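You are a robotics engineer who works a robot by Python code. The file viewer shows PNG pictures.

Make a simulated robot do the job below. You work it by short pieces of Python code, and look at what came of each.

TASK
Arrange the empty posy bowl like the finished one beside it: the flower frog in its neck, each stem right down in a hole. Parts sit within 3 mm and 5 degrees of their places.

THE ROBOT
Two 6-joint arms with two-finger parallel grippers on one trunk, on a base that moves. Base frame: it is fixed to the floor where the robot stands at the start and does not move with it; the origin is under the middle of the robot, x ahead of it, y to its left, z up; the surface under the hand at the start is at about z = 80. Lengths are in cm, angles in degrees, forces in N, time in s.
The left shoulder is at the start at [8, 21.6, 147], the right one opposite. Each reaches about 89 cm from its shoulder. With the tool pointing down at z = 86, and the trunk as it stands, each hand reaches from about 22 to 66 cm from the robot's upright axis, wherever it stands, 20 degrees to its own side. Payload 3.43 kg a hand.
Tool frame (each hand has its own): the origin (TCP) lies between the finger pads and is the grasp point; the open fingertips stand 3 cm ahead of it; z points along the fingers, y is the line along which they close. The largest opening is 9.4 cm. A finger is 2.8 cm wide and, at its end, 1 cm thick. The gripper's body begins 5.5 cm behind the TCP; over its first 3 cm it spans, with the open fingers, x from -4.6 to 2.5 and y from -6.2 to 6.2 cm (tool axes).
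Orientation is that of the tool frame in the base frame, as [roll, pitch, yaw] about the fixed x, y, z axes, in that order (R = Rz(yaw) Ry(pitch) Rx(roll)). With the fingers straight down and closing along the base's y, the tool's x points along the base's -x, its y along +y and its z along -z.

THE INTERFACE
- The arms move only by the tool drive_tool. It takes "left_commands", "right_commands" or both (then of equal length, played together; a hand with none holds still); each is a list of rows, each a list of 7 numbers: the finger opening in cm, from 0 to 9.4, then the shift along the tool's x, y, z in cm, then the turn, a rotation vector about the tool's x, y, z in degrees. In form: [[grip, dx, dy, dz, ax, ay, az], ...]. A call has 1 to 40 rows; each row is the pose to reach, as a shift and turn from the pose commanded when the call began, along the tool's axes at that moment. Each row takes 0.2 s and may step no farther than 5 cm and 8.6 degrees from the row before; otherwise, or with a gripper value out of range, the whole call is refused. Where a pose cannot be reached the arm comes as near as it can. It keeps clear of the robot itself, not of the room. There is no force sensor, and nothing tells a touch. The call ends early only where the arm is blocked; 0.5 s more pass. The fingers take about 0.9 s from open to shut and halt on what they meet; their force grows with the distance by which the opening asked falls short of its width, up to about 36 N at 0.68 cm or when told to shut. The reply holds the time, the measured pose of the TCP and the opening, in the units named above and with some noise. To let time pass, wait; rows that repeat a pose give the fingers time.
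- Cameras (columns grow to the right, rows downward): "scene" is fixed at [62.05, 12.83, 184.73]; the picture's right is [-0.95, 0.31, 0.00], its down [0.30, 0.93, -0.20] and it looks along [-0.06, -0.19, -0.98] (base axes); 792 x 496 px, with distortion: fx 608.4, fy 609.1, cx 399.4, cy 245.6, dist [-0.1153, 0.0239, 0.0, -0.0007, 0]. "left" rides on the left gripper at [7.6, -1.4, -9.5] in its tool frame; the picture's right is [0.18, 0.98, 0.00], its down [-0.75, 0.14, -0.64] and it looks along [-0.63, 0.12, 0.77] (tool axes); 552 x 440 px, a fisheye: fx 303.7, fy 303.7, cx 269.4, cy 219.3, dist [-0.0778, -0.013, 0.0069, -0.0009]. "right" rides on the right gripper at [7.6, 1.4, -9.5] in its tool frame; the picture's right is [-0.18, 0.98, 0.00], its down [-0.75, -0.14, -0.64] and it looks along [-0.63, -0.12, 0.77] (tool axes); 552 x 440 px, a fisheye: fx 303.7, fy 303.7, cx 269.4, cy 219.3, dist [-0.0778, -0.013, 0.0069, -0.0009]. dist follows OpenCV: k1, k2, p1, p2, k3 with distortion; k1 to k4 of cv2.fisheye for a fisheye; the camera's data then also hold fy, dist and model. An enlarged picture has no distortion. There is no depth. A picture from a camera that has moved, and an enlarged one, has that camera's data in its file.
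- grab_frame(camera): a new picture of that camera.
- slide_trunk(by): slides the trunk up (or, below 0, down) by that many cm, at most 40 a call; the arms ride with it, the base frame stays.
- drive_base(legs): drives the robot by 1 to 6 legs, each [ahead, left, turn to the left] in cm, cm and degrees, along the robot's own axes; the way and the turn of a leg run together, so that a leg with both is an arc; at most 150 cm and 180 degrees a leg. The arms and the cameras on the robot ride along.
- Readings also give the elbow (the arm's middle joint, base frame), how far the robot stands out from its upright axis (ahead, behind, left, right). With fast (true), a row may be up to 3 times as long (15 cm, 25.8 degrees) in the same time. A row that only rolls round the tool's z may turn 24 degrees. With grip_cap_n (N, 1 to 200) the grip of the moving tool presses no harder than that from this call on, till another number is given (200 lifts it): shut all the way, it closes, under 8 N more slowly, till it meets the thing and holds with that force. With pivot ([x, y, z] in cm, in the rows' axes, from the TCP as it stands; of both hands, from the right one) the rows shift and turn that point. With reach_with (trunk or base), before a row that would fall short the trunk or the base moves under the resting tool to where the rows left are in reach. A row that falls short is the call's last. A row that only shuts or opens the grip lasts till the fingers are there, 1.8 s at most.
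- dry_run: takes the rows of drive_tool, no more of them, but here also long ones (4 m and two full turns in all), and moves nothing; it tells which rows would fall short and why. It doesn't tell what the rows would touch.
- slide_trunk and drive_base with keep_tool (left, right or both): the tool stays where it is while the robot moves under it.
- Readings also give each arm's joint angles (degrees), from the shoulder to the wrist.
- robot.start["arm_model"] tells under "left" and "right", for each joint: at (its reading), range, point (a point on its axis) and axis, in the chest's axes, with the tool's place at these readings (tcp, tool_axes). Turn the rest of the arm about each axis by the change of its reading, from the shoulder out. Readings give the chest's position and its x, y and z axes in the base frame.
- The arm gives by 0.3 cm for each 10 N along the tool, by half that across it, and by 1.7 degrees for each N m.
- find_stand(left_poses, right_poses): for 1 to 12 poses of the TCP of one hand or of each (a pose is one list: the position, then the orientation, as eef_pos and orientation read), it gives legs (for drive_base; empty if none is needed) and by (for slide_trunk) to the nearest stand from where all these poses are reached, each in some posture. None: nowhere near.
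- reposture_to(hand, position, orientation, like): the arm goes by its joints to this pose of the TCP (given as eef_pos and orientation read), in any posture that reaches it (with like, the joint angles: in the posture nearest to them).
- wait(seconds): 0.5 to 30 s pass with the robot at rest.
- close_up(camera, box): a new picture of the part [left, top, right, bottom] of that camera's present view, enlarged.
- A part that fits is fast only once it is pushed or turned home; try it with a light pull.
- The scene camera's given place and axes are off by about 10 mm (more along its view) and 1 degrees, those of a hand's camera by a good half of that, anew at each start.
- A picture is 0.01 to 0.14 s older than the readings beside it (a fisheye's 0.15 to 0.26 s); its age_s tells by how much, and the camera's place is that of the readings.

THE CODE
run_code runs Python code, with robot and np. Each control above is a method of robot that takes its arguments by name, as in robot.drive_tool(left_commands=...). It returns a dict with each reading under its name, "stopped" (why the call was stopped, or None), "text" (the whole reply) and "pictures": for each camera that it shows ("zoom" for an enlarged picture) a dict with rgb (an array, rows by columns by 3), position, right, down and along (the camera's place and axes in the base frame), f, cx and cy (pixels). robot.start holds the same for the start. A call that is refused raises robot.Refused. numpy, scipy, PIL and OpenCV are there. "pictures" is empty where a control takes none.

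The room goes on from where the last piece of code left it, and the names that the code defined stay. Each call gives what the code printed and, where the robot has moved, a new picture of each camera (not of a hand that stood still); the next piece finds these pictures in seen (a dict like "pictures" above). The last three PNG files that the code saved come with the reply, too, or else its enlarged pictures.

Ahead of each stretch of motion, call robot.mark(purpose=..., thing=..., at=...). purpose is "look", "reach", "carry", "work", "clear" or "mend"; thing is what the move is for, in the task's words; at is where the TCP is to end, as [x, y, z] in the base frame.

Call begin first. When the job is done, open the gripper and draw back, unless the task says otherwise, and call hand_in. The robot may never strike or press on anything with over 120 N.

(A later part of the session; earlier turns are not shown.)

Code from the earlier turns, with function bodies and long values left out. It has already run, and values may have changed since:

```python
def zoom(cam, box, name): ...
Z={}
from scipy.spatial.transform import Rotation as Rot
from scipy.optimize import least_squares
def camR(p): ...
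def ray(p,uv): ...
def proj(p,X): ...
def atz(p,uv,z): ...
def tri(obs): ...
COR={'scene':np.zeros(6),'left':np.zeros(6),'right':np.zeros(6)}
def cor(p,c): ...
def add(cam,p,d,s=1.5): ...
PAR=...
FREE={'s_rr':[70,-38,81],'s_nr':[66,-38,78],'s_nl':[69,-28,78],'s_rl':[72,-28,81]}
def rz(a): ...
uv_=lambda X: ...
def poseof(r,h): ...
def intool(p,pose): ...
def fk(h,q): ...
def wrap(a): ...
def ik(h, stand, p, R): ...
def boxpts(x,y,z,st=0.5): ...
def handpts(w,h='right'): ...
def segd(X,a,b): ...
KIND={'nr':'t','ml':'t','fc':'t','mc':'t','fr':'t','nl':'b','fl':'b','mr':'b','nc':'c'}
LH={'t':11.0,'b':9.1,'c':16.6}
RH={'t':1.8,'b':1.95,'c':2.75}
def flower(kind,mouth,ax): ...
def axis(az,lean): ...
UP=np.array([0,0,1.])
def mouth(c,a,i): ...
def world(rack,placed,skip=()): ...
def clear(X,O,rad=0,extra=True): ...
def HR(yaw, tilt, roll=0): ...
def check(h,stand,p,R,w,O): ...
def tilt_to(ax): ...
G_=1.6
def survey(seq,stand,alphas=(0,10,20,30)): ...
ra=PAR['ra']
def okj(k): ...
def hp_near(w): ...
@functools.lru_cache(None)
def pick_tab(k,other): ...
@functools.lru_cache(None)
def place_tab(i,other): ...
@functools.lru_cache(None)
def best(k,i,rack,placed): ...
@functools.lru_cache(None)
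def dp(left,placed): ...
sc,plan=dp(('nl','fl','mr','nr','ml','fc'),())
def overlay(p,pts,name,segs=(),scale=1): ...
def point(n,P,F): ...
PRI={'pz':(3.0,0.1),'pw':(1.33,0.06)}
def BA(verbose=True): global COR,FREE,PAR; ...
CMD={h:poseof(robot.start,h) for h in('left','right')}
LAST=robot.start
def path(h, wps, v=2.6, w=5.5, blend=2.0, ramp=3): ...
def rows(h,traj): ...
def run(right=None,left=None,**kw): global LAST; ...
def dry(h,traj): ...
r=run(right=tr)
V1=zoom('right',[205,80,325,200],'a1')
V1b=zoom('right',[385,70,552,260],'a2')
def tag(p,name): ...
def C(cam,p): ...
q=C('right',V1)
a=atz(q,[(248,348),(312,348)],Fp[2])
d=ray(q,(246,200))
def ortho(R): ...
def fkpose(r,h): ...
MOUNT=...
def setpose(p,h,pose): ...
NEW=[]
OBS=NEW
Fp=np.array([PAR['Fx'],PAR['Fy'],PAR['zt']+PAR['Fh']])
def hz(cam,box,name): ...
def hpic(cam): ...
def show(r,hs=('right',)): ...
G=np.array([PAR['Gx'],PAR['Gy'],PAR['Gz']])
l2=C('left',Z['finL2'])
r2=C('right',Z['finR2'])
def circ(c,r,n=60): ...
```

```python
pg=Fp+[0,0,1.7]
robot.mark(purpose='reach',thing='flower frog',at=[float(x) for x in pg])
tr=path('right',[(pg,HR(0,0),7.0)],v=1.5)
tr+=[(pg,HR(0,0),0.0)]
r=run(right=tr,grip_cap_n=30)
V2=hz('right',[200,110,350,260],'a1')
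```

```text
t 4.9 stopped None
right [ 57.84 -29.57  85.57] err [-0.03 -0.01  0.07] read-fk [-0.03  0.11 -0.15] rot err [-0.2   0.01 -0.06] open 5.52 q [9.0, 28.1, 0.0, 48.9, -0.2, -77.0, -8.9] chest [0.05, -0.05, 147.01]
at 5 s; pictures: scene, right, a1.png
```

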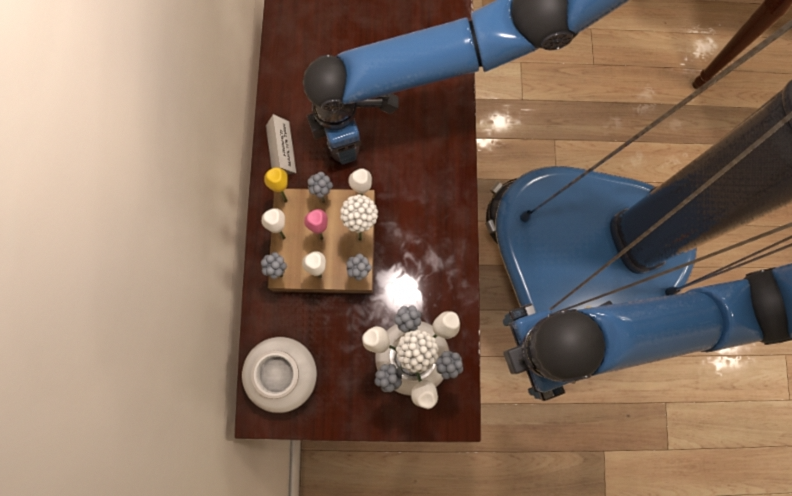

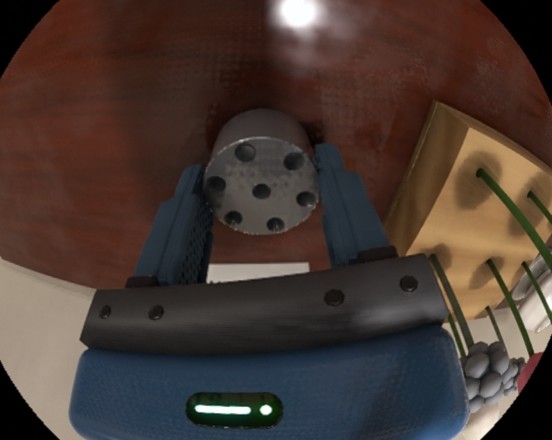

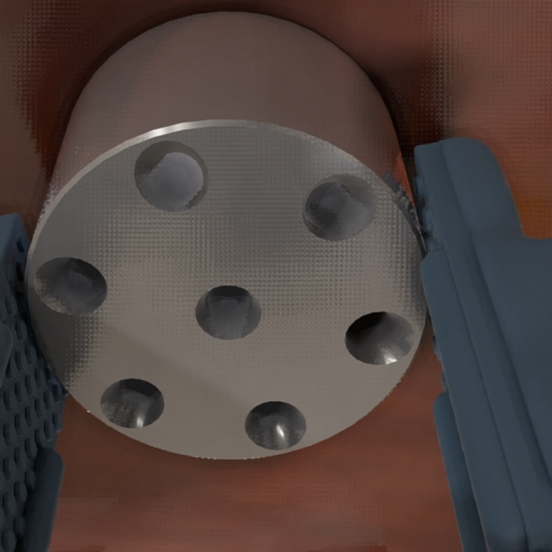

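```python
r_grip=r
_point1=point
def point(n,P,F):
    if n[:2]=='K_':
        c=np.array([P['Kx'],P['Ky'],P['Kz']])
        return c if n[2]=='c' else c+np.diag([-1.,1,-1])@rz(P['Ka']+60*int(n[2]))@[P['Fr'],0,0]
    return _point1(n,P,F)
PAR.update(Kx=0,Ky=0,Kz=1.7,Ka=8);PRI['Ky']=(0,0.03)
KO={'c':(228,312),'3':(171,176),'2':(339,206),'1':(380,338),'0':(275,425),'5':(132,402),'4':(71,286)}
add('right',setpose(dict(V2),'right',(np.zeros(3),np.eye(3))),{'K_'+k:v for k,v in KO.items()},1.2)
add('right',tag(V2,'e2'),{'F_'+k:v for k,v in KO.items()},5)
add('right',tag(hpic('right'),'e2'),{'Bnr':(434,101),'h_nr':(480,173),'h_nc':(531,195),'h_mr':(433,256),'h_mc':(490,262)},1.0)
BA()
pl_=np.array([55.0,-26.0,105.6])
tr=path('right',[(CMD['right'][0]+[0,0,3],HR(0,0),0),(np.array([55.5,-29,101]),HR(0,0),0),(pl_,HR(5,0),0)])
O=world(list(KIND),[])
print(min(check('right',(0,0,0,147),p,R,5.5,O)[0] for p,R,g in tr),ik('right',(0,0,0,147),*tr[-1][:2]))
Hb=np.array([80.2,6.25,PAR['Gz']])
for s in np.linspace(0,1,11):
    d=np.array([21,21,0])*s;st=(d[0],d[1],0,147)
    print(round(s,1),check('right',st,pl_+d,HR(5,0),5.5,O)[0],clear(np.array([pl_+d+[0,0,-3.0]]),O,2.8),check('left',st,CMD['left'][0]+d,CMD['left'][1],9.4,O)[0])
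dry('right',tr)
```

```text
{'zt': (79.92, 0.16), 'rx': (66.64, 0.1), 'ry': (-13.54, 0.06), 'ra': (-19.79, 0.16), 'rp': (6.58, 0.02), 'rw': (8.75, 0.03), 'rh': (4.1, 0.05), 'Fx': (57.85, 0.08), 'Fy': (-29.56, 0.04), 'Fh': (3.9, 0.07), 'Fa': (8.1, 0.2), 'Fr': (2.17, 0.01), 'Gx': (58.55, 0.11), 'Gy': (10.63, 0.06), 'Gz': (89.95, 0.15), 'Ga': (23.1, 0.44), 'Tx': (51.94, 0.17), 'Ty': (27.32, 0.15), 'pw': (1.34, 0.03), 'pz': (3.0, 0.1), 'Kx': (-0.01, 0.07), 'Ky': (-0.01, 0.02), 'Kz': (1.78, 0.14), 'Ka': (8.02, 0.23)}
{'scene': array([ 0.55,  0.45,  0.78, -0.09, -0.21, -0.75]), 'left': array([ 0.3 ,  0.17,  0.16, -0.3 , -0.09,  0.99]), 'right': array([ 0.3 ,  0.45, -0.08,  0.26,  0.05, -0.56])}
rms 0.47372997977790354
(np.float64(4.134247744474553), 'r_mr') {'j1': np.float64(-5.387147303632097), 'D': np.float64(51.66368671513871), 'j5': np.float64(-2.7738027645530744e-16), 'j6': np.float64(-110.41669618698067), 'j7': np.float64(-10.387147303632098), 'E': array([ 25.17, -23.19, 114.95]), 'W': array([ 55. , -26. , 126.1])}
0.0 (np.float64(6.504453613368515), 'r_nr') (np.float64(6.610357703918509), 'r_nr') (np.float64(6.784805446489656), 'G3')
0.1 (np.float64(5.209260867216209), 'r_nr') (np.float64(4.623953744341777), 'r_nr') (np.float64(5.471644904028243), 'G3')
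0.2 (np.float64(4.1734079039996015), 'r_nc') (np.float64(3.2864067356941016), 'r_nr') (np.float64(3.796279202917365), 'G2')
0.3 (np.float64(2.334626707717721), 'r_nc') (np.float64(2.953140259327502), 'r_nr') (np.float64(2.488128476867665), 'G2')
0.4 (np.float64(0.7986728962017895), 'r_nc') (np.float64(1.6746170214692206), 'r_nc') (np.float64(2.9504330498933253), 'G2')
0.5 (np.float64(1.1669911455140536), 'r_nc') (np.float64(1.3054772599847064), 'r_nc') (np.float64(3.8175328665680404), 'G1')
0.6 (np.float64(3.135840503993073), 'r_nc') (np.float64(2.001200075323469), 'r_mc') (np.float64(4.521631168627842), 'G1')
0.7 (np.float64(4.737816231884669), 'r_ml') (np.float64(2.956823887580958), 'r_mc') (np.float64(6.327834830375176), 'G1')
0.8 (np.float64(4.90164026908785), 'r_ml') (np.float64(2.799160736275887), 'r_ml') (np.float64(8.391840047059882), 'G1')
0.9 (np.float64(6.106362656791807), 'r_ml') (np.float64(3.657251678315487), 'r_ml') (np.float64(10.546494553521711), 'G1')
1.0 (np.float64(5.7546494600095315), 'wall') (np.float64(5.367045764480742), 'r_ml') (np.float64(12.96936527879901), 'G1')
right hand would fall short: row 10, 11 (row 10: joint 5 at its end (1 is at the shoulder); short by 0.7 cm and 1.0 degrees; no clear posture reaches the last pose from here; it does with the base -7.1 cm ahead and 7.1 to the left; it does with the tool turned by [-15.0, -1.0, 0.0] degrees about the base axes; with reach_with the robot looks for a place from which the rows are in reach)
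at 5 s; pictures: scene
```

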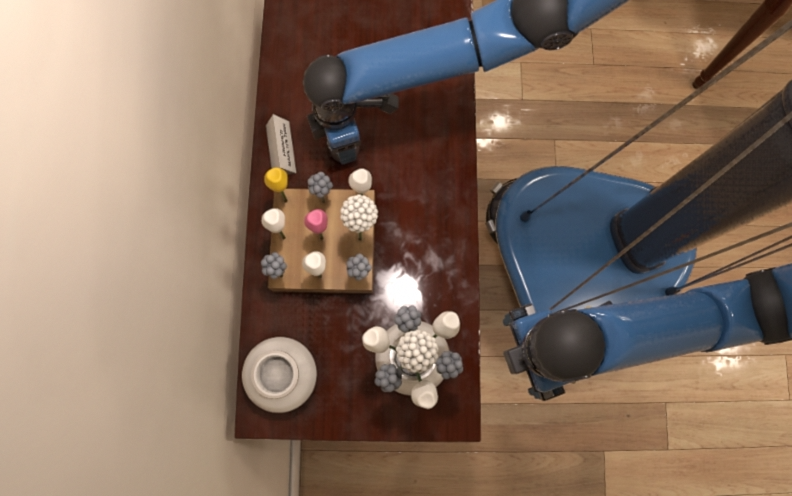

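```python
def ik(h,stand,p,R):
    Rc=rz(stand[2]);pc=Rc.T@(p-[stand[0],stand[1],stand[3]]);Rt=Rc.T@R
    s=1 if h=='left' else -1
    sh=np.array([7.97,21.565*s,0.02]);w=pc-20.5*Rt[:,2];d=w-sh
    az=np.arctan2(d[1],d[0]);r=np.hypot(d[0],d[1]);D=np.hypot(r,d[2]);a,b=36.43,31.97
    if D>a+b-0.05: return None
    el=np.arctan2(d[2],r);g1=np.arccos((a*a+D*D-b*b)/(2*a*D));g2=np.arccos((b*b+D*D-a*a)/(2*b*D))
    e1=el-g1;e2=el+g2+np.radians(6.6);hv=np.array([np.cos(az),np.sin(az),0]);up=np.array([0,0,1.])
    E=sh+a*(np.cos(e1)*hv+np.sin(e1)*up);f=np.cos(e2)*hv+np.sin(e2)*up
    n=np.cross(hv,up);z=Rt[:,2]
    j6=-np.degrees(np.arccos(np.clip(f@z,-1,1)));ax=np.cross(z,f);ax/=np.linalg.norm(ax)
    j5=np.degrees(np.arctan2(np.cross(n,ax)@f,n@ax))
    j7=np.degrees(np.arctan2(np.cross(-ax,Rt[:,1])@z,-ax@Rt[:,1]))
    W=lambda X:Rc@X+[stand[0],stand[1],stand[3]]
    return dict(j1=np.degrees(az),D=D,j5=j5,j6=j6,j7=j7,E=W(E),W=W(w),F=W(w-21.6*f))
def check(h,stand,p,R,w,O):
    k=ik(h,stand,p,R)
    if k is None: return (-9,'reach'),None
    c=clear(handpts(w,h)@R.T+p,O)
    c2=clear(np.vstack([np.linspace(k['F'],k['W'],10),k['E']]),O,4.0,False)
    return min(c,(c2[0],'arm-'+c2[1])),k
print(ik('right',(0,0,0,147),*fkpose(r_grip,'right'))['j6'],r_grip['right_joint angles'])
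H=Hb.copy();Ha=PAR['Ga']
def evalplan(plan,stand):
    rack=list(KIND);placed=[]
    for k,i,al,be,y1,y2,*_ in plan:
        rack.remove(k);O=world(rack,placed);kd=KIND[k];w=2*RH[kd]
        hc=point('h_'+k,PAR,FREE)+UP*LH[kd];ax=UP if i=='c' else axis(Ha+60*i,16);m=mouth(H,Ha,i)
        R=HR(y1+ra,al,be);p=hc-G_*R[:,2];R2=tilt_to(ax)@HR(y2+ra,al,be);p2=m+ax*LH[kd]-G_*R2[:,2]
        s=''
        for pp,RR,ww in((p,R,w+1.4),(p+UP*7,R,w),(p2+ax*5,R2,w),(p2,R2,w+1)):
            c,kk=check('right',stand,pp,RR,ww,O);s+=' | %4.1f %-7s j6 %4d D %4.1f'%(c[0],c[1],kk['j6'] if kk else 0,kk['D'] if kk else 0)
        print(k,i,al,be,y1,y2,s);placed.append(i)
plan=list(plan)[:6]+[('nc','c',25,0,15,30)]
for st in[(21,21,0,147),(21,21,0,150.5),(18.5,21,0,147),(18.5,24,0,147)]:
    print(st);evalplan(plan,st)
    c,k=check('right',st,H+[0,0,1.7],HR(15,0),7,world(list(KIND),[]));print('frog',c,k['D'],k['j6'])
```

```text
-76.89405940514887 [9.0, 28.1, 0.0, 48.9, -0.2, -77.0, -8.9]
(21, 21, 0, 147)
fc 3 10 0 45 45  |  1.3 r_mc    j6  -97 D 53.2 |  4.1 r_mc    j6 -108 D 49.5 |  7.0 Gc      j6  -97 D 42.4 |  4.1 G5      j6  -88 D 46.1
fl 4 10 0 0 0  |  2.8 r_ml    j6  -91 D 53.8 |  4.5 r_ml    j6 -103 D 50.0 |  2.8 H3      j6 -104 D 51.4 |  1.9 H3      j6  -96 D 53.8
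nr 5 30 0 30 15  |  1.8 r_nc    j6  -84 D 42.1 |  0.6 r_nc    j6  -96 D 36.9 |  1.1 wall    j6  -97 D 54.1 |  1.5 H4      j6  -90 D 55.2
nl 0 0 -20 90 90  |  1.2 r_nc    j6  -82 D 42.5 |  2.7 r_nc    j6  -95 D 37.3 |  1.9 wall    j6 -102 D 61.0 |  2.0 H5      j6  -96 D 61.7
ml 1 10 0 -45 -30  |  1.6 r_mc    j6 -101 D 48.9 |  3.7 r_nc    j6 -113 D 44.9 |  5.1 H0      j6 -111 D 59.0 |  1.5 H0      j6 -104 D 60.3
mr 2 10 0 45 75  |  1.4 r_nc    j6  -97 D 49.9 |  2.8 r_fr    j6 -110 D 45.7 |  2.0 H1      j6 -101 D 46.7 |  1.4 H3      j6  -92 D 49.9
nc c 25 0 15 30  |  4.4 r_mc    j6  -90 D 35.9 | 10.0 r_mc    j6 -104 D 31.1 |  7.0 H1      j6 -104 D 45.1 |  2.4 H1      j6  -96 D 47.0
frog (np.float64(0.5499731980088711), 'bowlH') 62.34481449304008 -88.62720375634193
(21, 21, 0, 150.5)
fc 3 10 0 45 45  |  1.3 r_mc    j6  -91 D 55.3 |  4.1 r_mc    j6 -103 D 51.3 |  7.0 Gc      j6  -91 D 44.3 |  4.1 G5      j6  -82 D 48.2
fl 4 10 0 0 0  |  2.8 r_ml    j6  -84 D 56.0 |  4.5 r_ml    j6  -97 D 51.8 |  2.8 H3      j6  -98 D 53.1 |  1.9 H3      j6  -90 D 55.6
nr 5 30 0 30 15  |  1.8 r_nc    j6  -79 D 44.9 |  0.6 r_nc    j6  -90 D 39.5 |  1.1 wall    j6  -91 D 55.5 |  1.5 H4      j6  -84 D 56.9
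nl 0 0 -20 90 90  |  1.2 r_nc    j6  -76 D 45.3 |  2.7 r_nc    j6  -89 D 39.9 |  1.9 wall    j6  -97 D 62.4 |  2.0 H5      j6  -90 D 63.3
ml 1 10 0 -45 -30  |  1.6 r_mc    j6  -95 D 51.1 |  3.7 r_nc    j6 -107 D 46.8 |  5.1 H0      j6 -106 D 60.3 |  1.5 H0      j6  -98 D 61.9
mr 2 10 0 45 75  |  1.4 r_nc    j6  -91 D 52.2 |  2.8 r_fr    j6 -104 D 47.7 |  2.0 H1      j6  -95 D 48.5 |  1.4 H3      j6  -86 D 51.9
nc c 25 0 15 30  |  4.4 r_mc    j6  -83 D 38.5 | 10.0 r_mc    j6  -97 D 33.4 |  7.0 H1      j6  -99 D 46.4 |  2.4 H1      j6  -90 D 48.7
frog (np.float64(0.5499731980088711), 'bowlH') 64.36781868127518 -81.16969281005093
(18.5, 21, 0, 147)
fc 3 10 0 45 45  |  1.3 r_mc    j6  -95 D 55.1 |  4.1 r_mc    j6 -107 D 51.6 |  7.0 Gc      j6  -96 D 44.5 |  4.1 G5      j6  -87 D 48.1
fl 4 10 0 0 0  |  2.8 r_ml    j6  -89 D 55.8 |  4.5 r_ml    j6 -101 D 52.1 |  2.8 H3      j6 -102 D 53.7 |  1.9 H3      j6  -94 D 55.9
nr 5 30 0 30 15  |  1.8 r_nc    j6  -83 D 43.3 |  0.6 r_nc    j6  -95 D 38.2 |  1.1 wall    j6  -94 D 56.4 |  1.5 H4      j6  -88 D 57.4
nl 0 0 -20 90 90  |  1.2 r_nc    j6  -83 D 44.1 |  2.7 r_nc    j6  -96 D 39.2 |  1.9 wall    j6  -98 D 63.3 |  2.0 H5      j6  -92 D 63.9
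ml 1 10 0 -45 -30  |  1.6 r_mc    j6 -100 D 50.9 |  3.7 r_nc    j6 -112 D 47.0 |  5.1 H0      j6 -107 D 61.1 |  1.5 H0      j6 -101 D 62.4
mr 2 10 0 45 75  |  1.4 r_nc    j6  -96 D 51.5 |  2.8 r_fr    j6 -108 D 47.5 |  2.0 H1      j6  -99 D 48.8 |  1.4 H3      j6  -90 D 52.0
nc c 25 0 15 30  |  4.4 r_mc    j6  -90 D 37.5 | 10.0 r_mc    j6 -104 D 32.9 |  7.0 H1      j6 -102 D 47.4 |  2.4 H1      j6  -94 D 49.3
frog (np.float64(0.5499731980088711), 'bowlH') 64.41487323725461 -84.8608724246786
(18.5, 24, 0, 147)
fc 3 10 0 45 45  |  1.3 r_mc    j6  -95 D 56.1 |  4.1 r_mc    j6 -106 D 52.7 |  7.0 Gc      j6  -97 D 44.6 |  4.1 G5      j6  -88 D 48.2
fl 4 10 0 0 0  |  2.8 r_ml    j6  -89 D 56.3 |  4.5 r_ml    j6 -101 D 52.6 |  2.8 H3      j6 -102 D 54.0 |  1.9 H3      j6  -94 D 56.2
nr 5 30 0 30 15  |  1.8 r_nc    j6  -85 D 44.7 |  0.6 r_nc    j6  -97 D 39.8 |  1.1 wall    j6  -95 D 56.5 |  1.5 H4      j6  -88 D 57.4
nl 0 0 -20 90 90  |  1.2 r_nc    j6  -82 D 44.4 |  2.7 r_nc    j6  -95 D 39.4 |  1.9 wall    j6  -99 D 62.7 |  2.0 H5      j6  -93 D 63.3
ml 1 10 0 -45 -30  |  1.6 r_mc    j6  -99 D 51.1 |  3.7 r_nc    j6 -111 D 47.3 |  5.1 H0      j6 -108 D 60.1 |  1.5 H0      j6 -101 D 61.4
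mr 2 10 0 45 75  |  1.4 r_nc    j6  -96 D 52.8 |  2.8 r_fr    j6 -108 D 48.9 |  2.0 H1      j6  -99 D 48.2 |  1.4 H3      j6  -91 D 51.5
nc c 25 0 15 30  |  4.4 r_mc    j6  -91 D 38.4 | 10.0 r_mc    j6 -105 D 33.9 |  7.0 H1      j6 -103 D 47.2 |  2.4 H1      j6  -95 D 49.1
frog (np.float64(0.5499731980088711), 'bowlH') 64.16685978113297 -85.37330268873734
at 5 s; pictures: none, as the robot has not moved
```

```python
def sync(r):
    global LAST
    LAST=r
    for h in('left','right'): CMD[h]=fkpose(r,h)
def stand(): 
    A=np.array(LAST['chest axes']);c=LAST['chest position']
    return (c[0],c[1],np.degrees(np.arctan2(A[0][1],A[0][0])),c[2])
robot.mark(purpose='carry',thing='flower frog',at=[80.2,6.25,91.7])
r=robot.slide_trunk(by=3.5);sync(r);show(r,('right','left'))
pl_=np.array([56.5,-29.5,106.0])
tr=path('right',[(pl_,HR(0,0),0)],v=3.0)
d=robot.dry_run(right_commands=rows('right',tr))['text'];print(d)
O=world(list(KIND),[])
cl=[]
for s in np.linspace(0,1,21):
    dd=np.array([21,21,0])*s;st=(dd[0],dd[1],0,150.5)
    cl.append([check('right',st,pl_+dd,HR(0,0),5.5,O)[0][0],clear(np.array([pl_+dd+[0,0,-3.0]]),O,2.8)[0],check('left',st,CMD['left'][0]+dd,CMD['left'][1],9.4,O)[0][0]])
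print(np.min(cl,0))
if 'every row' in d and np.min(cl)>2.2:
    r=run(right=tr)
    V3=hz('right',[200,110,350,260],'a1')
    if r['right_opening']>5.2:
        r=robot.drive_base(legs=[[21.0,21.0,0]]);sync(r);print(r['text'])
        V3=hz('right',[200,110,350,260],'a1')
```

```text
t 6.0 stopped None
right [ 57.82 -29.46  89.05] err [0. 0. 0.] read-fk [ 0.11  0.11 -0.23] rot err [0. 0. 0.] open 5.52 q [9.0, 27.8, 0.0, 49.7, -0.1, -77.5, -8.9] chest [0.13, 0.01, 150.38]
left [ 43.28  15.95 103.57] err [0. 0. 0.] read-fk [-0.04 -0.07 -0.13] rot err [0. 0. 0.] open 9.42 q [-9.1, 2.4, 0.0, 112.0, 0.0, -114.4, 9.1] chest [0.13, 0.01, 150.38]
every row is in reach
[3.13 2.59 3.14]
t 8.1 stopped None
right [ 56.43 -29.59 106.03] err [-0.07 -0.09  0.03] read-fk [-0.08  0.04 -0.15] rot err [ 0.35 -0.15 -0.06] open 5.52 q [9.6, 23.8, 0.0, 87.0, 0.4, -110.7, -9.4] chest [0.1, 0.02, 150.38]
time: 10.5
left_eef_pos: [64.72, 37.41, 103.23]
left_orientation: [-179.9, -0.1, -179.9]
left_opening: 9.42
left_joint angles: [-9.1, 2.5, 0.0, 111.9, 0.0, -114.4, 9.1]
left_elbow: [34.6, 41.9, 114.33]
right_eef_pos: [78.07, -8.09, 105.78]
right_orientation: [179.9, 0.0, 180.0]
right_opening: 5.52
right_joint angles: [9.6, 23.9, 0.0, 86.7, 0.4, -110.6, -9.4]
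right_elbow: [47.24, -3.23, 118.79]
trunk travel left (down, up): [-83.4, 0.6]
robot x, y, heading: [21.12, 21.22, 0.0]
stands out: [61.3, 36.4, 33.4, 34.3]
chest position: [21.61, 21.63, 150.3]
chest axes: [[1.0, 0.0017, -0.0025], [-0.0017, 1.0, -0.0016], [0.0025, 0.0016, 1.0]]
at 10 s; pictures: scene, right, left, a1.png
```

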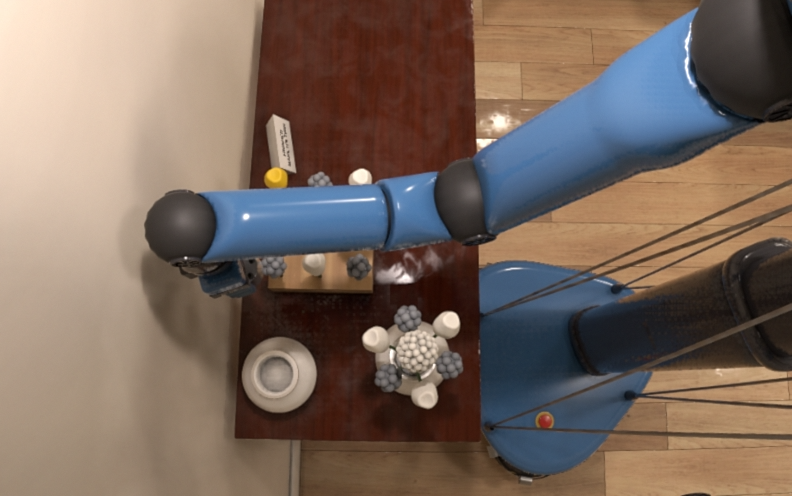

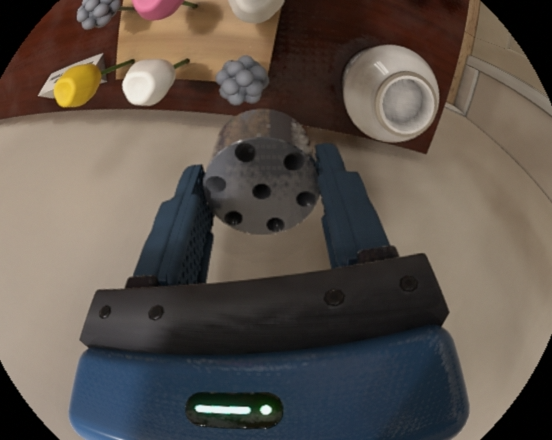

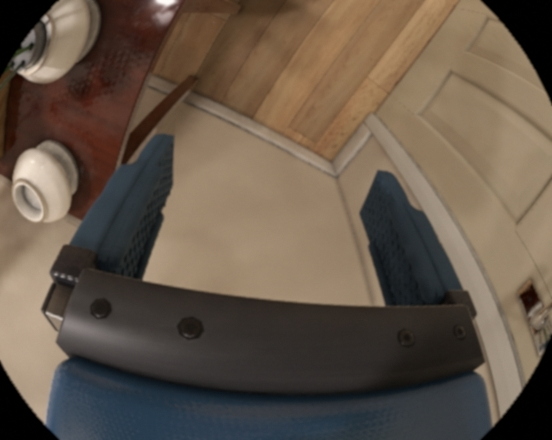

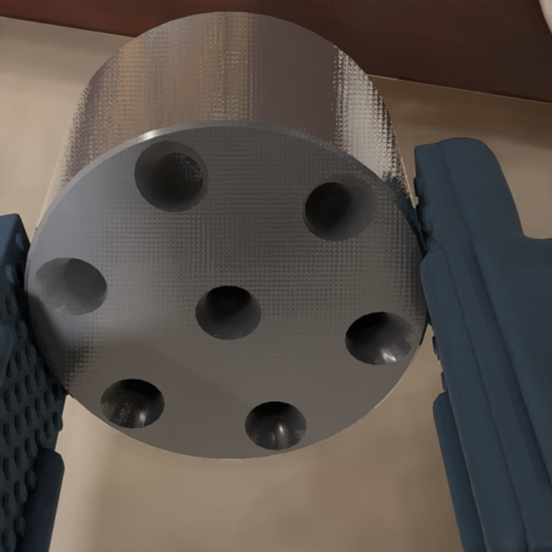

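```python
r=robot.wait(seconds=0.5);sync(r);show(r,('right','left'));print(r['chest axes'])
B1=hz('right',[360,60,450,150],'a1')
B2=hz('left',[5,165,60,235],'a2')
B3=hz('right',[30,0,290,130],'a3')
```

```text
t 11.0 stopped None
right [ 77.72  -8.33 105.78] err [0. 0. 0.] read-fk [0.05 0.03 0.06] rot err [0. 0. 0.] open 5.52 q [9.6, 23.9, 0.0, 86.8, 0.4, -110.6, -9.4] chest [21.27, 21.2, 150.15]
left [ 64.41  37.2  103.35] err [0. 0. 0.] read-fk [ 0.23 -0.11  0.14] rot err [0. 0. 0.] open 9.42 q [-9.1, 2.4, 0.0, 112.0, 0.0, -114.4, 9.1] chest [21.27, 21.2, 150.15]
[[1.0, 0.0016, -0.0006], [-0.0016, 1.0, 0.0001], [0.0006, -0.0001, 1.0]]
at 11 s; pictures: scene, a1.png, a2.png, a3.png
```

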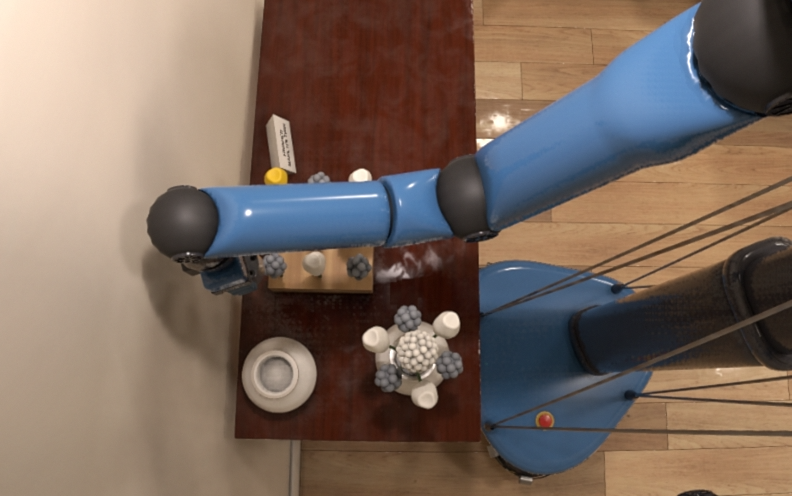

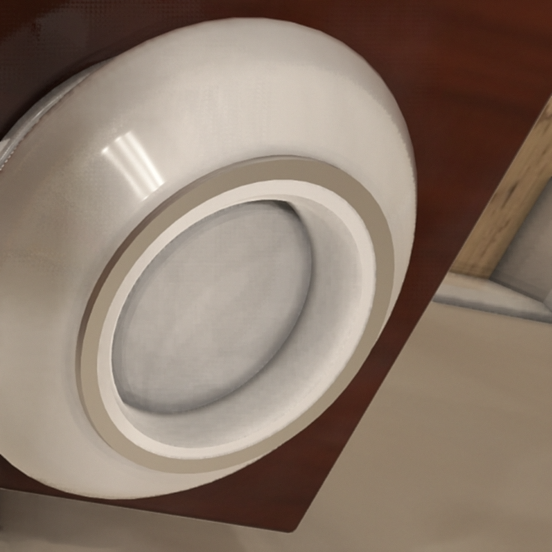

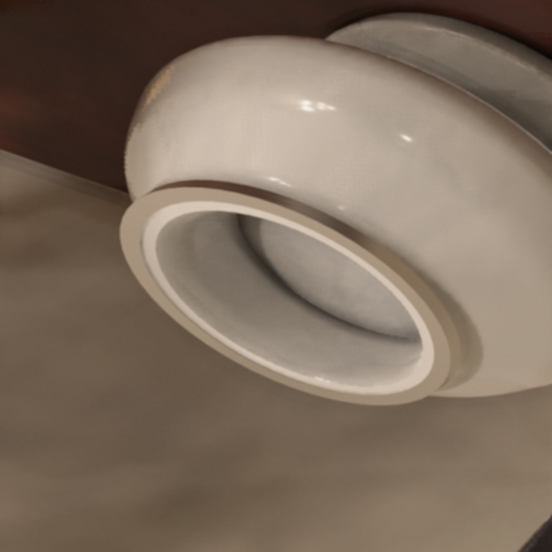

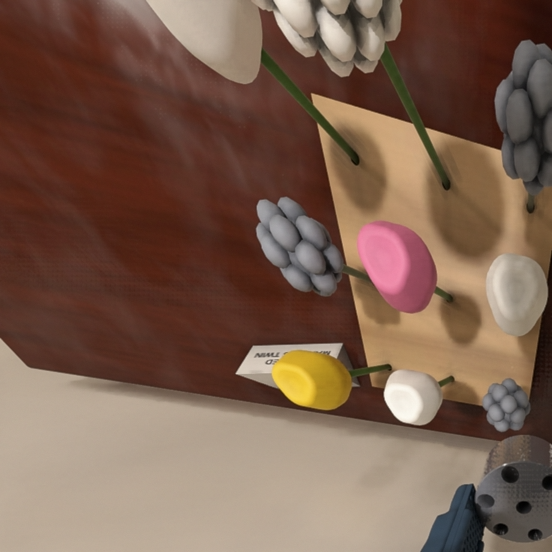

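```python
from scipy.ndimage import map_coordinates,gaussian_filter
def trace(p,c,r,sign,win=7,n=48,ch=None):
    g=p['rgb'].astype(float).mean(2) if ch is None else p['rgb'][...,ch].astype(float);g=gaussian_filter(g,1.0);out=[]
    for a in np.linspace(0,2*np.pi,n,endpoint=False):
        e=np.array([np.cos(a),np.sin(a),0]);u0=proj(p,c+r*e);t=proj(p,c+r*rz(1)@e)-u0;nn=np.array([t[1],-t[0]]);nn/=np.linalg.norm(nn)
        if nn@(proj(p,c+1.05*r*e)-u0)<0: nn=-nn
        s=np.arange(-win,win+.01,0.25);uv=u0+s[:,None]*nn
        if uv.min()<1 or uv[:,0].max()>g.shape[1]-2 or uv[:,1].max()>g.shape[0]-2: continue
        v=np.gradient(map_coordinates(g,[uv[:,1],uv[:,0]],order=1))*sign*4;i=v.argmax()
        if 0<i<len(s)-1 and v[i]>1.5: out.append(uv[i])
    return np.array(out)
def fitcirc(p,uv,z):
    X=np.atleast_2d(atz(p,uv,z))[:,:2]
    s=least_squares(lambda x:np.linalg.norm(X-x[:2],axis=1)-x[2],[*X.mean(0),3],loss='cauchy',f_scale=0.02)
    return s.x,np.abs(s.fun)<0.04
init={'right':(B1,[(280,180),(376,265),(97,370),(190,459)]),'left':(B2,[(142,237),(200,201),(435,358),(360,393)]),'scene':(Z['bowl'],[(281,243),(468,243),(376,147),(376,338)])}
RIM={}
for j,(cam,(p,uv)) in enumerate(init.items()):
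    q=C(cam,p);x,_=fitcirc(q,uv,88.25)
    for w in(6,3):
        uv=trace(q,np.array([*x[:2],88.25]),x[2],-1,w,ch=2);x,ok=fitcirc(q,uv,88.25)
    print(cam,x,ok.sum(),len(ok));RIM[cam]=(p,uv[ok])
    overlay(q,[],'a%d'%(j+1),[circ([*x[:2],88.25],x[2])])
```

```text
right [80.2   6.17  3.3 ] 48 48
left [79.9   6.75  3.28] 47 48
scene [80.14  6.06  3.33] 46 46
at 11 s; pictures: a1.png, a2.png, a3.png
```

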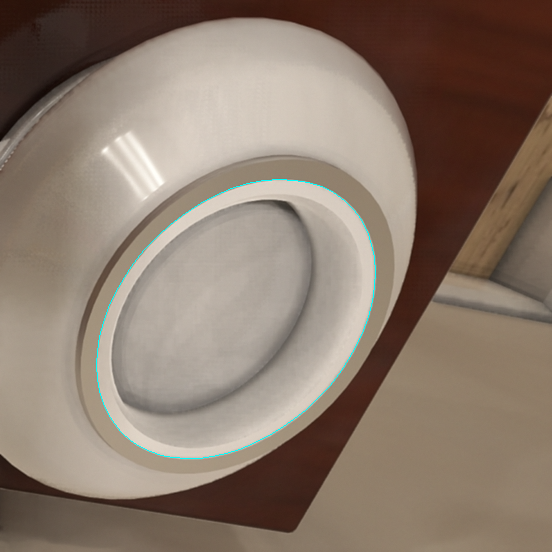

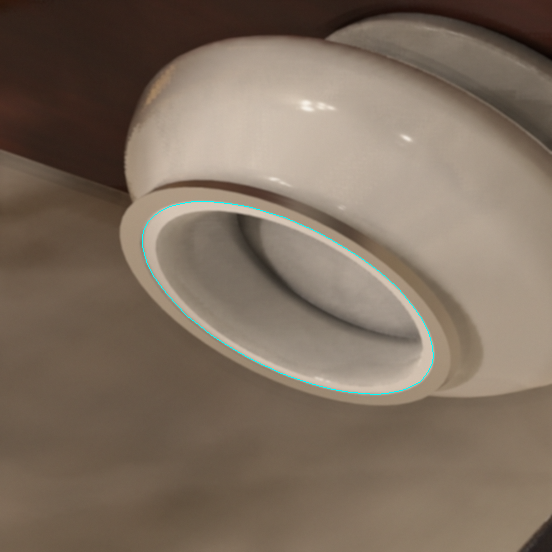

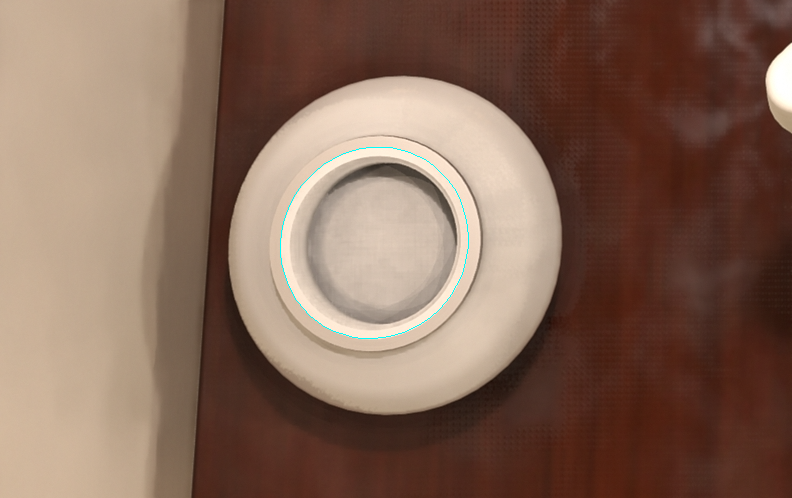

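```python
CIR=[]
tag(B1,'e3');tag(B3,'e3');tag(B2,'e3l')
for cam,(p,uv) in RIM.items(): CIR.append((cam,p,'N',uv[::5],0.02))
PAR.update(Nx=80.2,Ny=6.15,Nz=88.2,Nr=3.3)
add('right',B3,{'Rnr':(313,93),'h_nr':(355,160),'h_nc':(447,186),'h_nl':(531,208),'h_mc':(450,298),'h_fr':(388,368),'h_fc':(451,379),'Rfr':(372,386),'s_nr':(253,346),'s_nl':(341,343),'s_rr':(236,374)},1.2)
FREE['T2']=np.array([91.4,13.8,79.9])
add('right',B1,{'T2':(295,533)},2.5);add('scene',Z['wallS'],{'T2':(120,165)},2.5)
def BA(verbose=True):
    global PAR,FREE,COR
    pk=list(PAR);fk=list(FREE);ck=list(COR)
    def unpack(x):
        P=dict(zip(pk,x[:len(pk)]));i=len(pk)
        F={k:x[i+3*j:i+3*j+3] for j,k in enumerate(fk)};i+=3*len(fk)
        Cc={k:x[i+6*j:i+6*j+6] for j,k in enumerate(ck)}
        return P,F,Cc
    def res(x,detail=False):
        P,F,Cc=unpack(x);r=[];cache={};pc={}
        def cc(cam,p):
            if id(p) not in cache: cache[id(p)]=cor(p,Cc[cam]+(Cc[p['err']] if 'err' in p else 0))
            return cache[id(p)]
        for cam,p,n,uv,s in OBS:
            if n not in pc: pc[n]=point(n,P,F)
            r.append((proj(cc(cam,p),pc[n])-uv)/s)
        if detail: return r
        for cam,p,n,uv,s in CIR:
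            X=atz(cc(cam,p),uv,P[n+'z']);r.append((np.hypot(X[:,0]-P[n+'x'],X[:,1]-P[n+'y'])-P[n+'r'])/s)
        r=list(np.concatenate(r))
        for k in Cc:
            r+=list(Cc[k]/([.7,.7,.7,.8,.8,1.2] if k=='scene' else [.4,.4,.4,.4,.4,.5] if k in('left','right') else [.08,.08,.08,.05,.05,.05]))
        for k in('s_nr','s_nl','T2'): r.append((F[k][2]-P['zt'])/0.1)
        for k,(m,s) in PRI.items(): r.append((P[k]-m)/s)
        return np.array(r)
    x0=np.r_[[PAR[k] for k in pk],np.concatenate([FREE[k] for k in fk]),np.concatenate([COR[k] for k in ck])]
    s=least_squares(res,x0,loss='soft_l1',f_scale=2)
    PAR,FREE,COR=unpack(s.x)
    sd=np.sqrt(np.diag(np.linalg.pinv(s.jac.T@s.jac)))
    if verbose:
        print(' '.join('%s %.2f(%.2f)'%(k,v,e) for (k,v),e in zip(PAR.items(),sd)));print({k:COR[k] for k in COR})
        for o,r in zip(OBS,res(s.x,True)):
            if np.linalg.norm(r)>2.5: print('big',o[0],o[2],r*o[4])
        print('rms',np.sqrt(np.mean(s.fun**2)))
BA()
B4=hz('left',[5,15,65,85],'a1')
G=np.array([PAR['Gx'],PAR['Gy'],PAR['Gz']])
overlay(C('left',tag(B4,'e3l')),[mouth(G,PAR['Ga'],i) for i in [0,1,2,3,4,5,'c']],'a1',[circ(G,2.77),circ([*G[:2],PAR['Nz']],PAR['Nr'])])
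```

```text
zt 79.76(0.14) rx 66.75(0.08) ry -13.47(0.04) ra -19.76(0.11) rp 6.60(0.02) rw 8.78(0.02) rh 4.12(0.05) Fx 57.94(0.07) Fy -29.58(0.04) Fh 3.93(0.07) Fa 8.15(0.18) Fr 2.18(0.01) Gx 58.59(0.09) Gy 10.72(0.05) Gz 89.87(0.14) Ga 23.10(0.43) Tx 52.02(0.14) Ty 27.42(0.12) pw 1.33(0.03) pz 2.99(0.10) Kx -0.07(0.07) Ky -0.02(0.02) Kz 1.86(0.14) Ka 8.08(0.22) Nx 80.28(0.10) Ny 6.27(0.06) Nz 87.92(0.16) Nr 3.34(0.01)
{'scene': array([ 1.05,  0.42,  0.73, -0.07,  0.84, -0.92]), 'left': array([ 0.26,  0.13,  0.15, -0.22, -0.12,  1.14]), 'right': array([ 0.32,  0.48, -0.13,  0.25,  0.06, -0.52]), 'e1': array([ 0.03, -0.03, -0.02, -0.02, -0.02,  0.02]), 'e2': array([ 0.01, -0.03, -0.02,  0.01, -0.  ,  0.04]), 'e3': array([ 0.03, -0.  , -0.01, -0.05, -0.01, -0.02]), 'e3l': array([-0.02, -0.15, -0.04, -0.02,  0.01, -0.05])}
rms 0.535715811296438
at 11 s; pictures: a1.png
```

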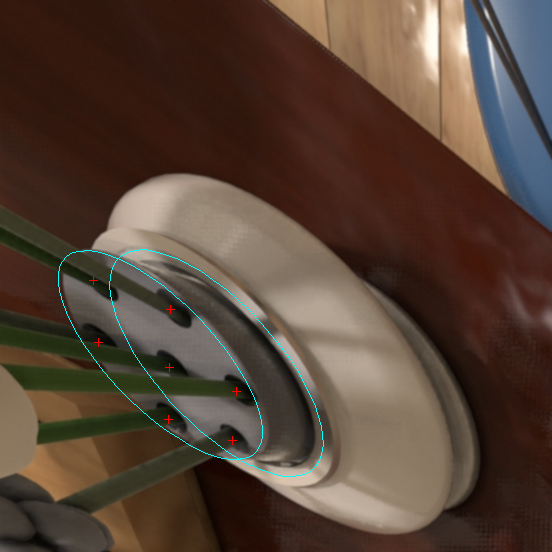

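```python
add('left',B4,{'G_c':(171,364),'G_1':(238,390),'G_2':(174,308),'G_0':(233,438),'G_5':(170,418)},2.5)
BA()
H=np.array([PAR['Nx'],PAR['Ny'],PAR['Gz']]);Ha=PAR['Ga']
Kc=np.array([PAR['Kx'],PAR['Ky'],PAR['Kz']]);Rf=HR(PAR['Ga']-PAR['Ka'],0)
pf=H-Rf@Kc;print(pf)
tr=path('right',[(np.array([79.3,0.5,103.5]),HR(8,0),0),(pf+[0,0,6.5],Rf,0),(pf+[0,0,3.6],Rf,0,1.5)])
O=world(list(KIND),[])
print(min(check('right',stand(),p,R,5.5,O)[0] for p,R,g in tr),min(clear(np.array([p+[0,0,-3.5]]),O,3.2,False) for p,R,g in tr))
d=robot.dry_run(right_commands=rows('right',tr))['text'];print(d)
assert 'every row' in d
robot.mark(purpose='carry',thing='flower frog',at=[float(x) for x in pf])
r=run(right=tr)
B5=hz('right',[195,60,355,240],'a1');B6=hz('left',[0,170,60,240],'a2')
```

```text
zt 79.78(0.14) rx 66.75(0.08) ry -13.46(0.04) ra -19.74(0.11) rp 6.60(0.02) rw 8.78(0.02) rh 4.12(0.05) Fx 57.94(0.07) Fy -29.58(0.03) Fh 3.92(0.07) Fa 8.17(0.18) Fr 2.18(0.01) Gx 58.55(0.07) Gy 10.72(0.05) Gz 89.88(0.14) Ga 23.08(0.39) Tx 51.98(0.14) Ty 27.41(0.12) pw 1.33(0.03) pz 2.99(0.10) Kx -0.06(0.07) Ky -0.02(0.02) Kz 1.84(0.14) Ka 8.10(0.21) Nx 80.26(0.10) Ny 6.27(0.05) Nz 87.97(0.15) Nr 3.34(0.01)
{'scene': array([ 1.04,  0.46,  0.71, -0.13,  0.83, -0.92]), 'left': array([ 0.34,  0.14,  0.1 , -0.23, -0.1 ,  1.14]), 'right': array([ 0.32,  0.49, -0.15,  0.25,  0.07, -0.53]), 'e1': array([ 0.03, -0.03, -0.01, -0.01, -0.02,  0.03]), 'e2': array([ 0.01, -0.03, -0.01,  0.02, -0.  ,  0.04]), 'e3': array([ 0.03,  0.  ,  0.01, -0.04, -0.  , -0.02]), 'e3l': array([-0.03, -0.17, -0.05, -0.04,  0.02, -0.05])}
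rms 0.536532626456229
[80.2   6.28 91.72]
(np.float64(3.098451042361205), 'wall') (np.float64(4.513495841530817), 'r_fl')
every row is in reach
t 13.7 stopped None
right [80.12  6.42 95.23] err [-0.08  0.15 -0.09] read-fk [0.16 0.12 0.15] rot err [-0.13  0.19 -0.19] open 5.52 q [-7.5, 26.8, 0.0, 63.1, -0.1, -90.1, -7.2] chest [21.25, 21.23, 150.15]
at 14 s; pictures: scene, right, a1.png, a2.png
```

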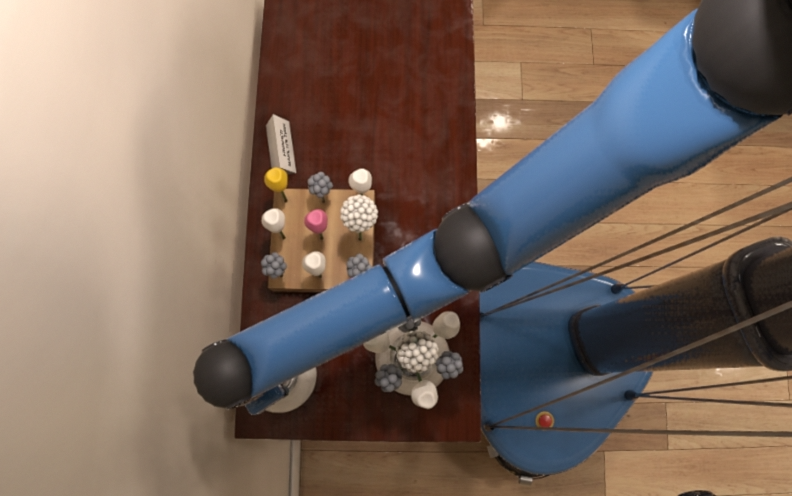

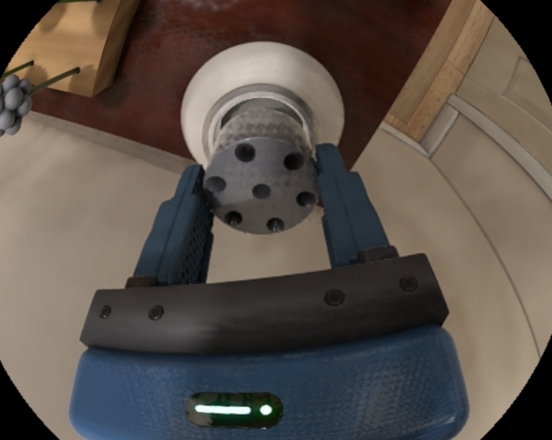

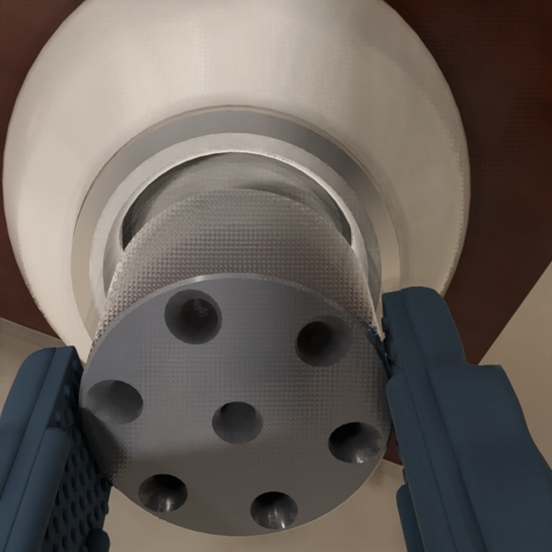

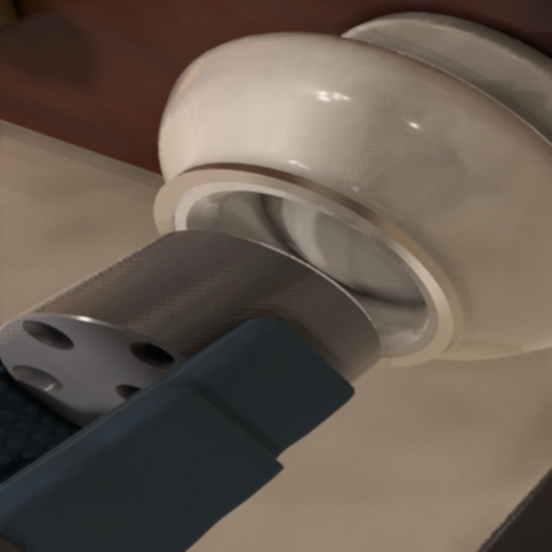

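```python
q=C('right',B5);N=np.array([PAR['Nx'],PAR['Ny'],PAR['Nz']])
man=[(89,270),(103,210),(150,155),(230,134),(320,160),(370,220),(382,280)]
x,_=fitcirc(q,man,N[2]);print('manual',x)
uv=trace(q,np.array([*x[:2],N[2]]),x[2],-1,3,n=72,ch=2);uv=uv[uv[:,1]<290];x,ok=fitcirc(q,uv,N[2]);print(x,ok.sum(),len(ok))
CIR.append(('right',tag(B5,'e4'),'N',uv[ok][::3],0.02))
add('right',B5,{'T2':(404,467)},30)
BA()
N=np.array([PAR['Nx'],PAR['Ny'],PAR['Nz']]);Kc=np.array([PAR['Kx'],PAR['Ky'],PAR['Kz']])
p,R=fkpose(LAST,'right');ft=p+R@Kc;print('frog top',ft,'neck',N)
overlay(C('right',B5),[],'a1',[circ(N,PAR['Nr']),circ(ft,2.77),circ(ft-[0,0,PAR['Fh']],2.77)])
overlay(C('left',tag(B6,'e3l')),[mouth(ft,23,i) for i in [0,1,2,3,4,5,'c']],'a2',[circ(N,PAR['Nr']),circ(ft,2.77),circ(ft-[0,0,PAR['Fh']],2.77)])
# floor of the neck
for z in(85.6,85.8,86.0,86.2): print(z,np.linalg.norm((atz(C('right',B1),[(312,262),(270,370),(170,413)],z)-N)[:,:2],axis=1),np.linalg.norm((atz(C('left',B2),[(243,235),(300,297),(390,336)],z)-N)[:,:2],axis=1))
print('bore',np.linalg.norm((atz(C('right',B1),[(270,200),(361,270),(111,365),(185,447)],N[2]-0.3)-N)[:,:2],axis=1))
```

```text
manual [80.15  6.29  3.36]
[80.09  6.27  3.32] 33 33
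zt 79.82(0.14) rx 66.69(0.07) ry -13.46(0.04) ra -19.68(0.10) rp 6.59(0.02) rw 8.77(0.02) rh 4.11(0.05) Fx 57.91(0.07) Fy -29.57(0.03) Fh 3.92(0.07) Fa 8.24(0.17) Fr 2.18(0.01) Gx 58.50(0.07) Gy 10.70(0.05) Gz 89.91(0.13) Ga 23.10(0.39) Tx 51.92(0.13) Ty 27.36(0.12) pw 1.33(0.03) pz 2.99(0.10) Kx -0.05(0.07) Ky -0.02(0.02) Kz 1.81(0.14) Ka 8.17(0.21) Nx 80.18(0.08) Ny 6.27(0.04) Nz 87.99(0.14) Nr 3.33(0.01)
{'scene': array([ 1.07,  0.47,  0.65, -0.13,  0.84, -0.83]), 'left': array([ 0.38,  0.15,  0.1 , -0.25, -0.1 ,  1.11]), 'right': array([ 0.36,  0.53, -0.19,  0.24,  0.08, -0.55]), 'e1': array([ 0.03, -0.02, -0.01, -0.01, -0.03,  0.02]), 'e2': array([ 0.01, -0.02, -0.02,  0.02, -0.01,  0.03]), 'e3': array([ 0.07,  0.01, -0.  , -0.03, -0.04, -0.03]), 'e3l': array([-0.01, -0.19, -0.03, -0.04,  0.01, -0.05]), 'e4': array([-0.04,  0.  ,  0.  ,  0.  ,  0.06,  0.01])}
rms 0.5404908130487335
frog top [80.17  6.41 93.42] neck [80.18  6.27 87.99]
85.6 [2.97 3.22 2.96] [3.11 3.23 3.13]
85.8 [2.88 3.08 2.88] [2.89 2.93 2.9 ]
86.0 [2.79 2.95 2.81] [2.67 2.62 2.69]
86.2 [2.7  2.82 2.73] [2.48 2.32 2.49]
bore [2.86 3.16 2.88 3.13]
at 14 s; pictures: a1.png, a2.png
```

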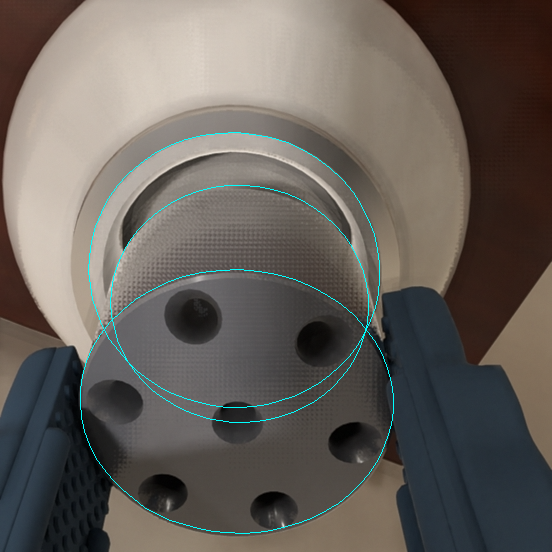

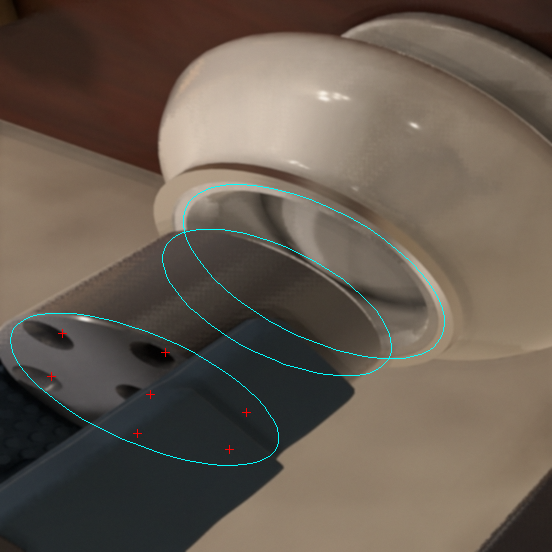

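```python
p0=CMD['right'][0]+[-0.04,-0.14,0]
robot.mark(purpose='carry',thing='flower frog',at=[float(x) for x in p0-[0,0,3.85]])
r=run(right=path('right',[(p0-[0,0,1.0],Rf,0,0.9),(p0-[0,0,3.85],Rf,0,0.7)]))
B7=hz('right',[200,110,350,260],'a1');B8=hz('left',[0,170,60,240],'a2')
print('frog top by arm',fkpose(r,'right')[0]+fkpose(r,'right')[1]@Kc)
```

```text
t 15.5 stopped None
right [80.21  6.2  91.67] err [0.05 0.06 0.2 ] read-fk [0.06 0.07 0.08] rot err [-0.12  0.05 -0.27] open 5.52 q [-7.3, 28.3, 0.0, 53.9, -0.1, -82.3, -7.3] chest [21.23, 21.18, 150.24]
frog top by arm [80.26  6.19 89.85]
at 16 s; pictures: scene, right, a1.png, a2.png
```

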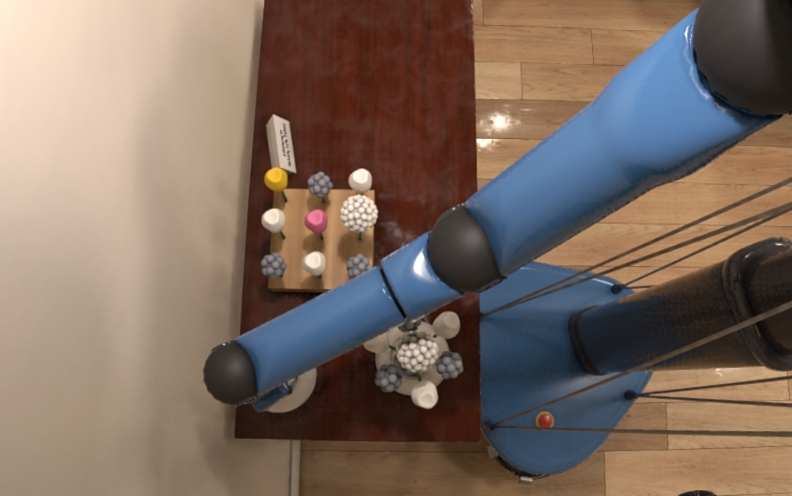

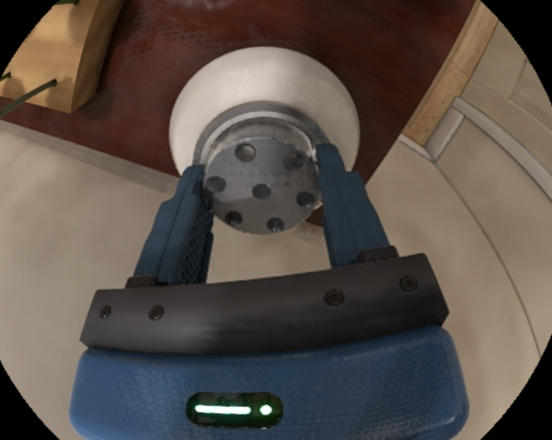

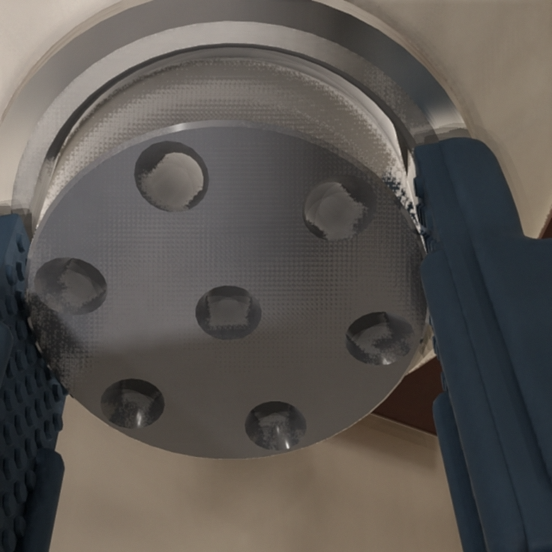

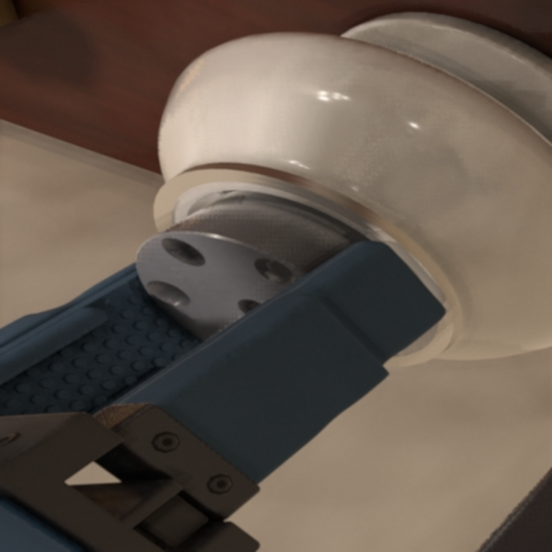

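```python
q=C('right',B7);p,R=fkpose(LAST,'right');ft=p+R@Kc
print('holes centre',atz(q,(228,313),ft[2]),ft)
for z in(87.9,88.0,88.1,88.2):
    x,ok=fitcirc(q,[(8,195),(40,120),(120,48),(228,21),(330,45),(400,98),(432,135)],z);print(z,x)
overlay(q,[],'a1',[circ([*ft[:2],88.0],3.33),circ([*ft[:2],88.0],3.8)])
```

```text
holes centre [80.27  6.19 89.85] [80.26  6.19 89.85]
87.9 [80.39  6.21  3.41]
88.0 [80.33  6.21  3.39]
88.1 [80.27  6.21  3.36]
88.2 [80.21  6.2   3.34]
at 16 s; pictures: a1.png
```

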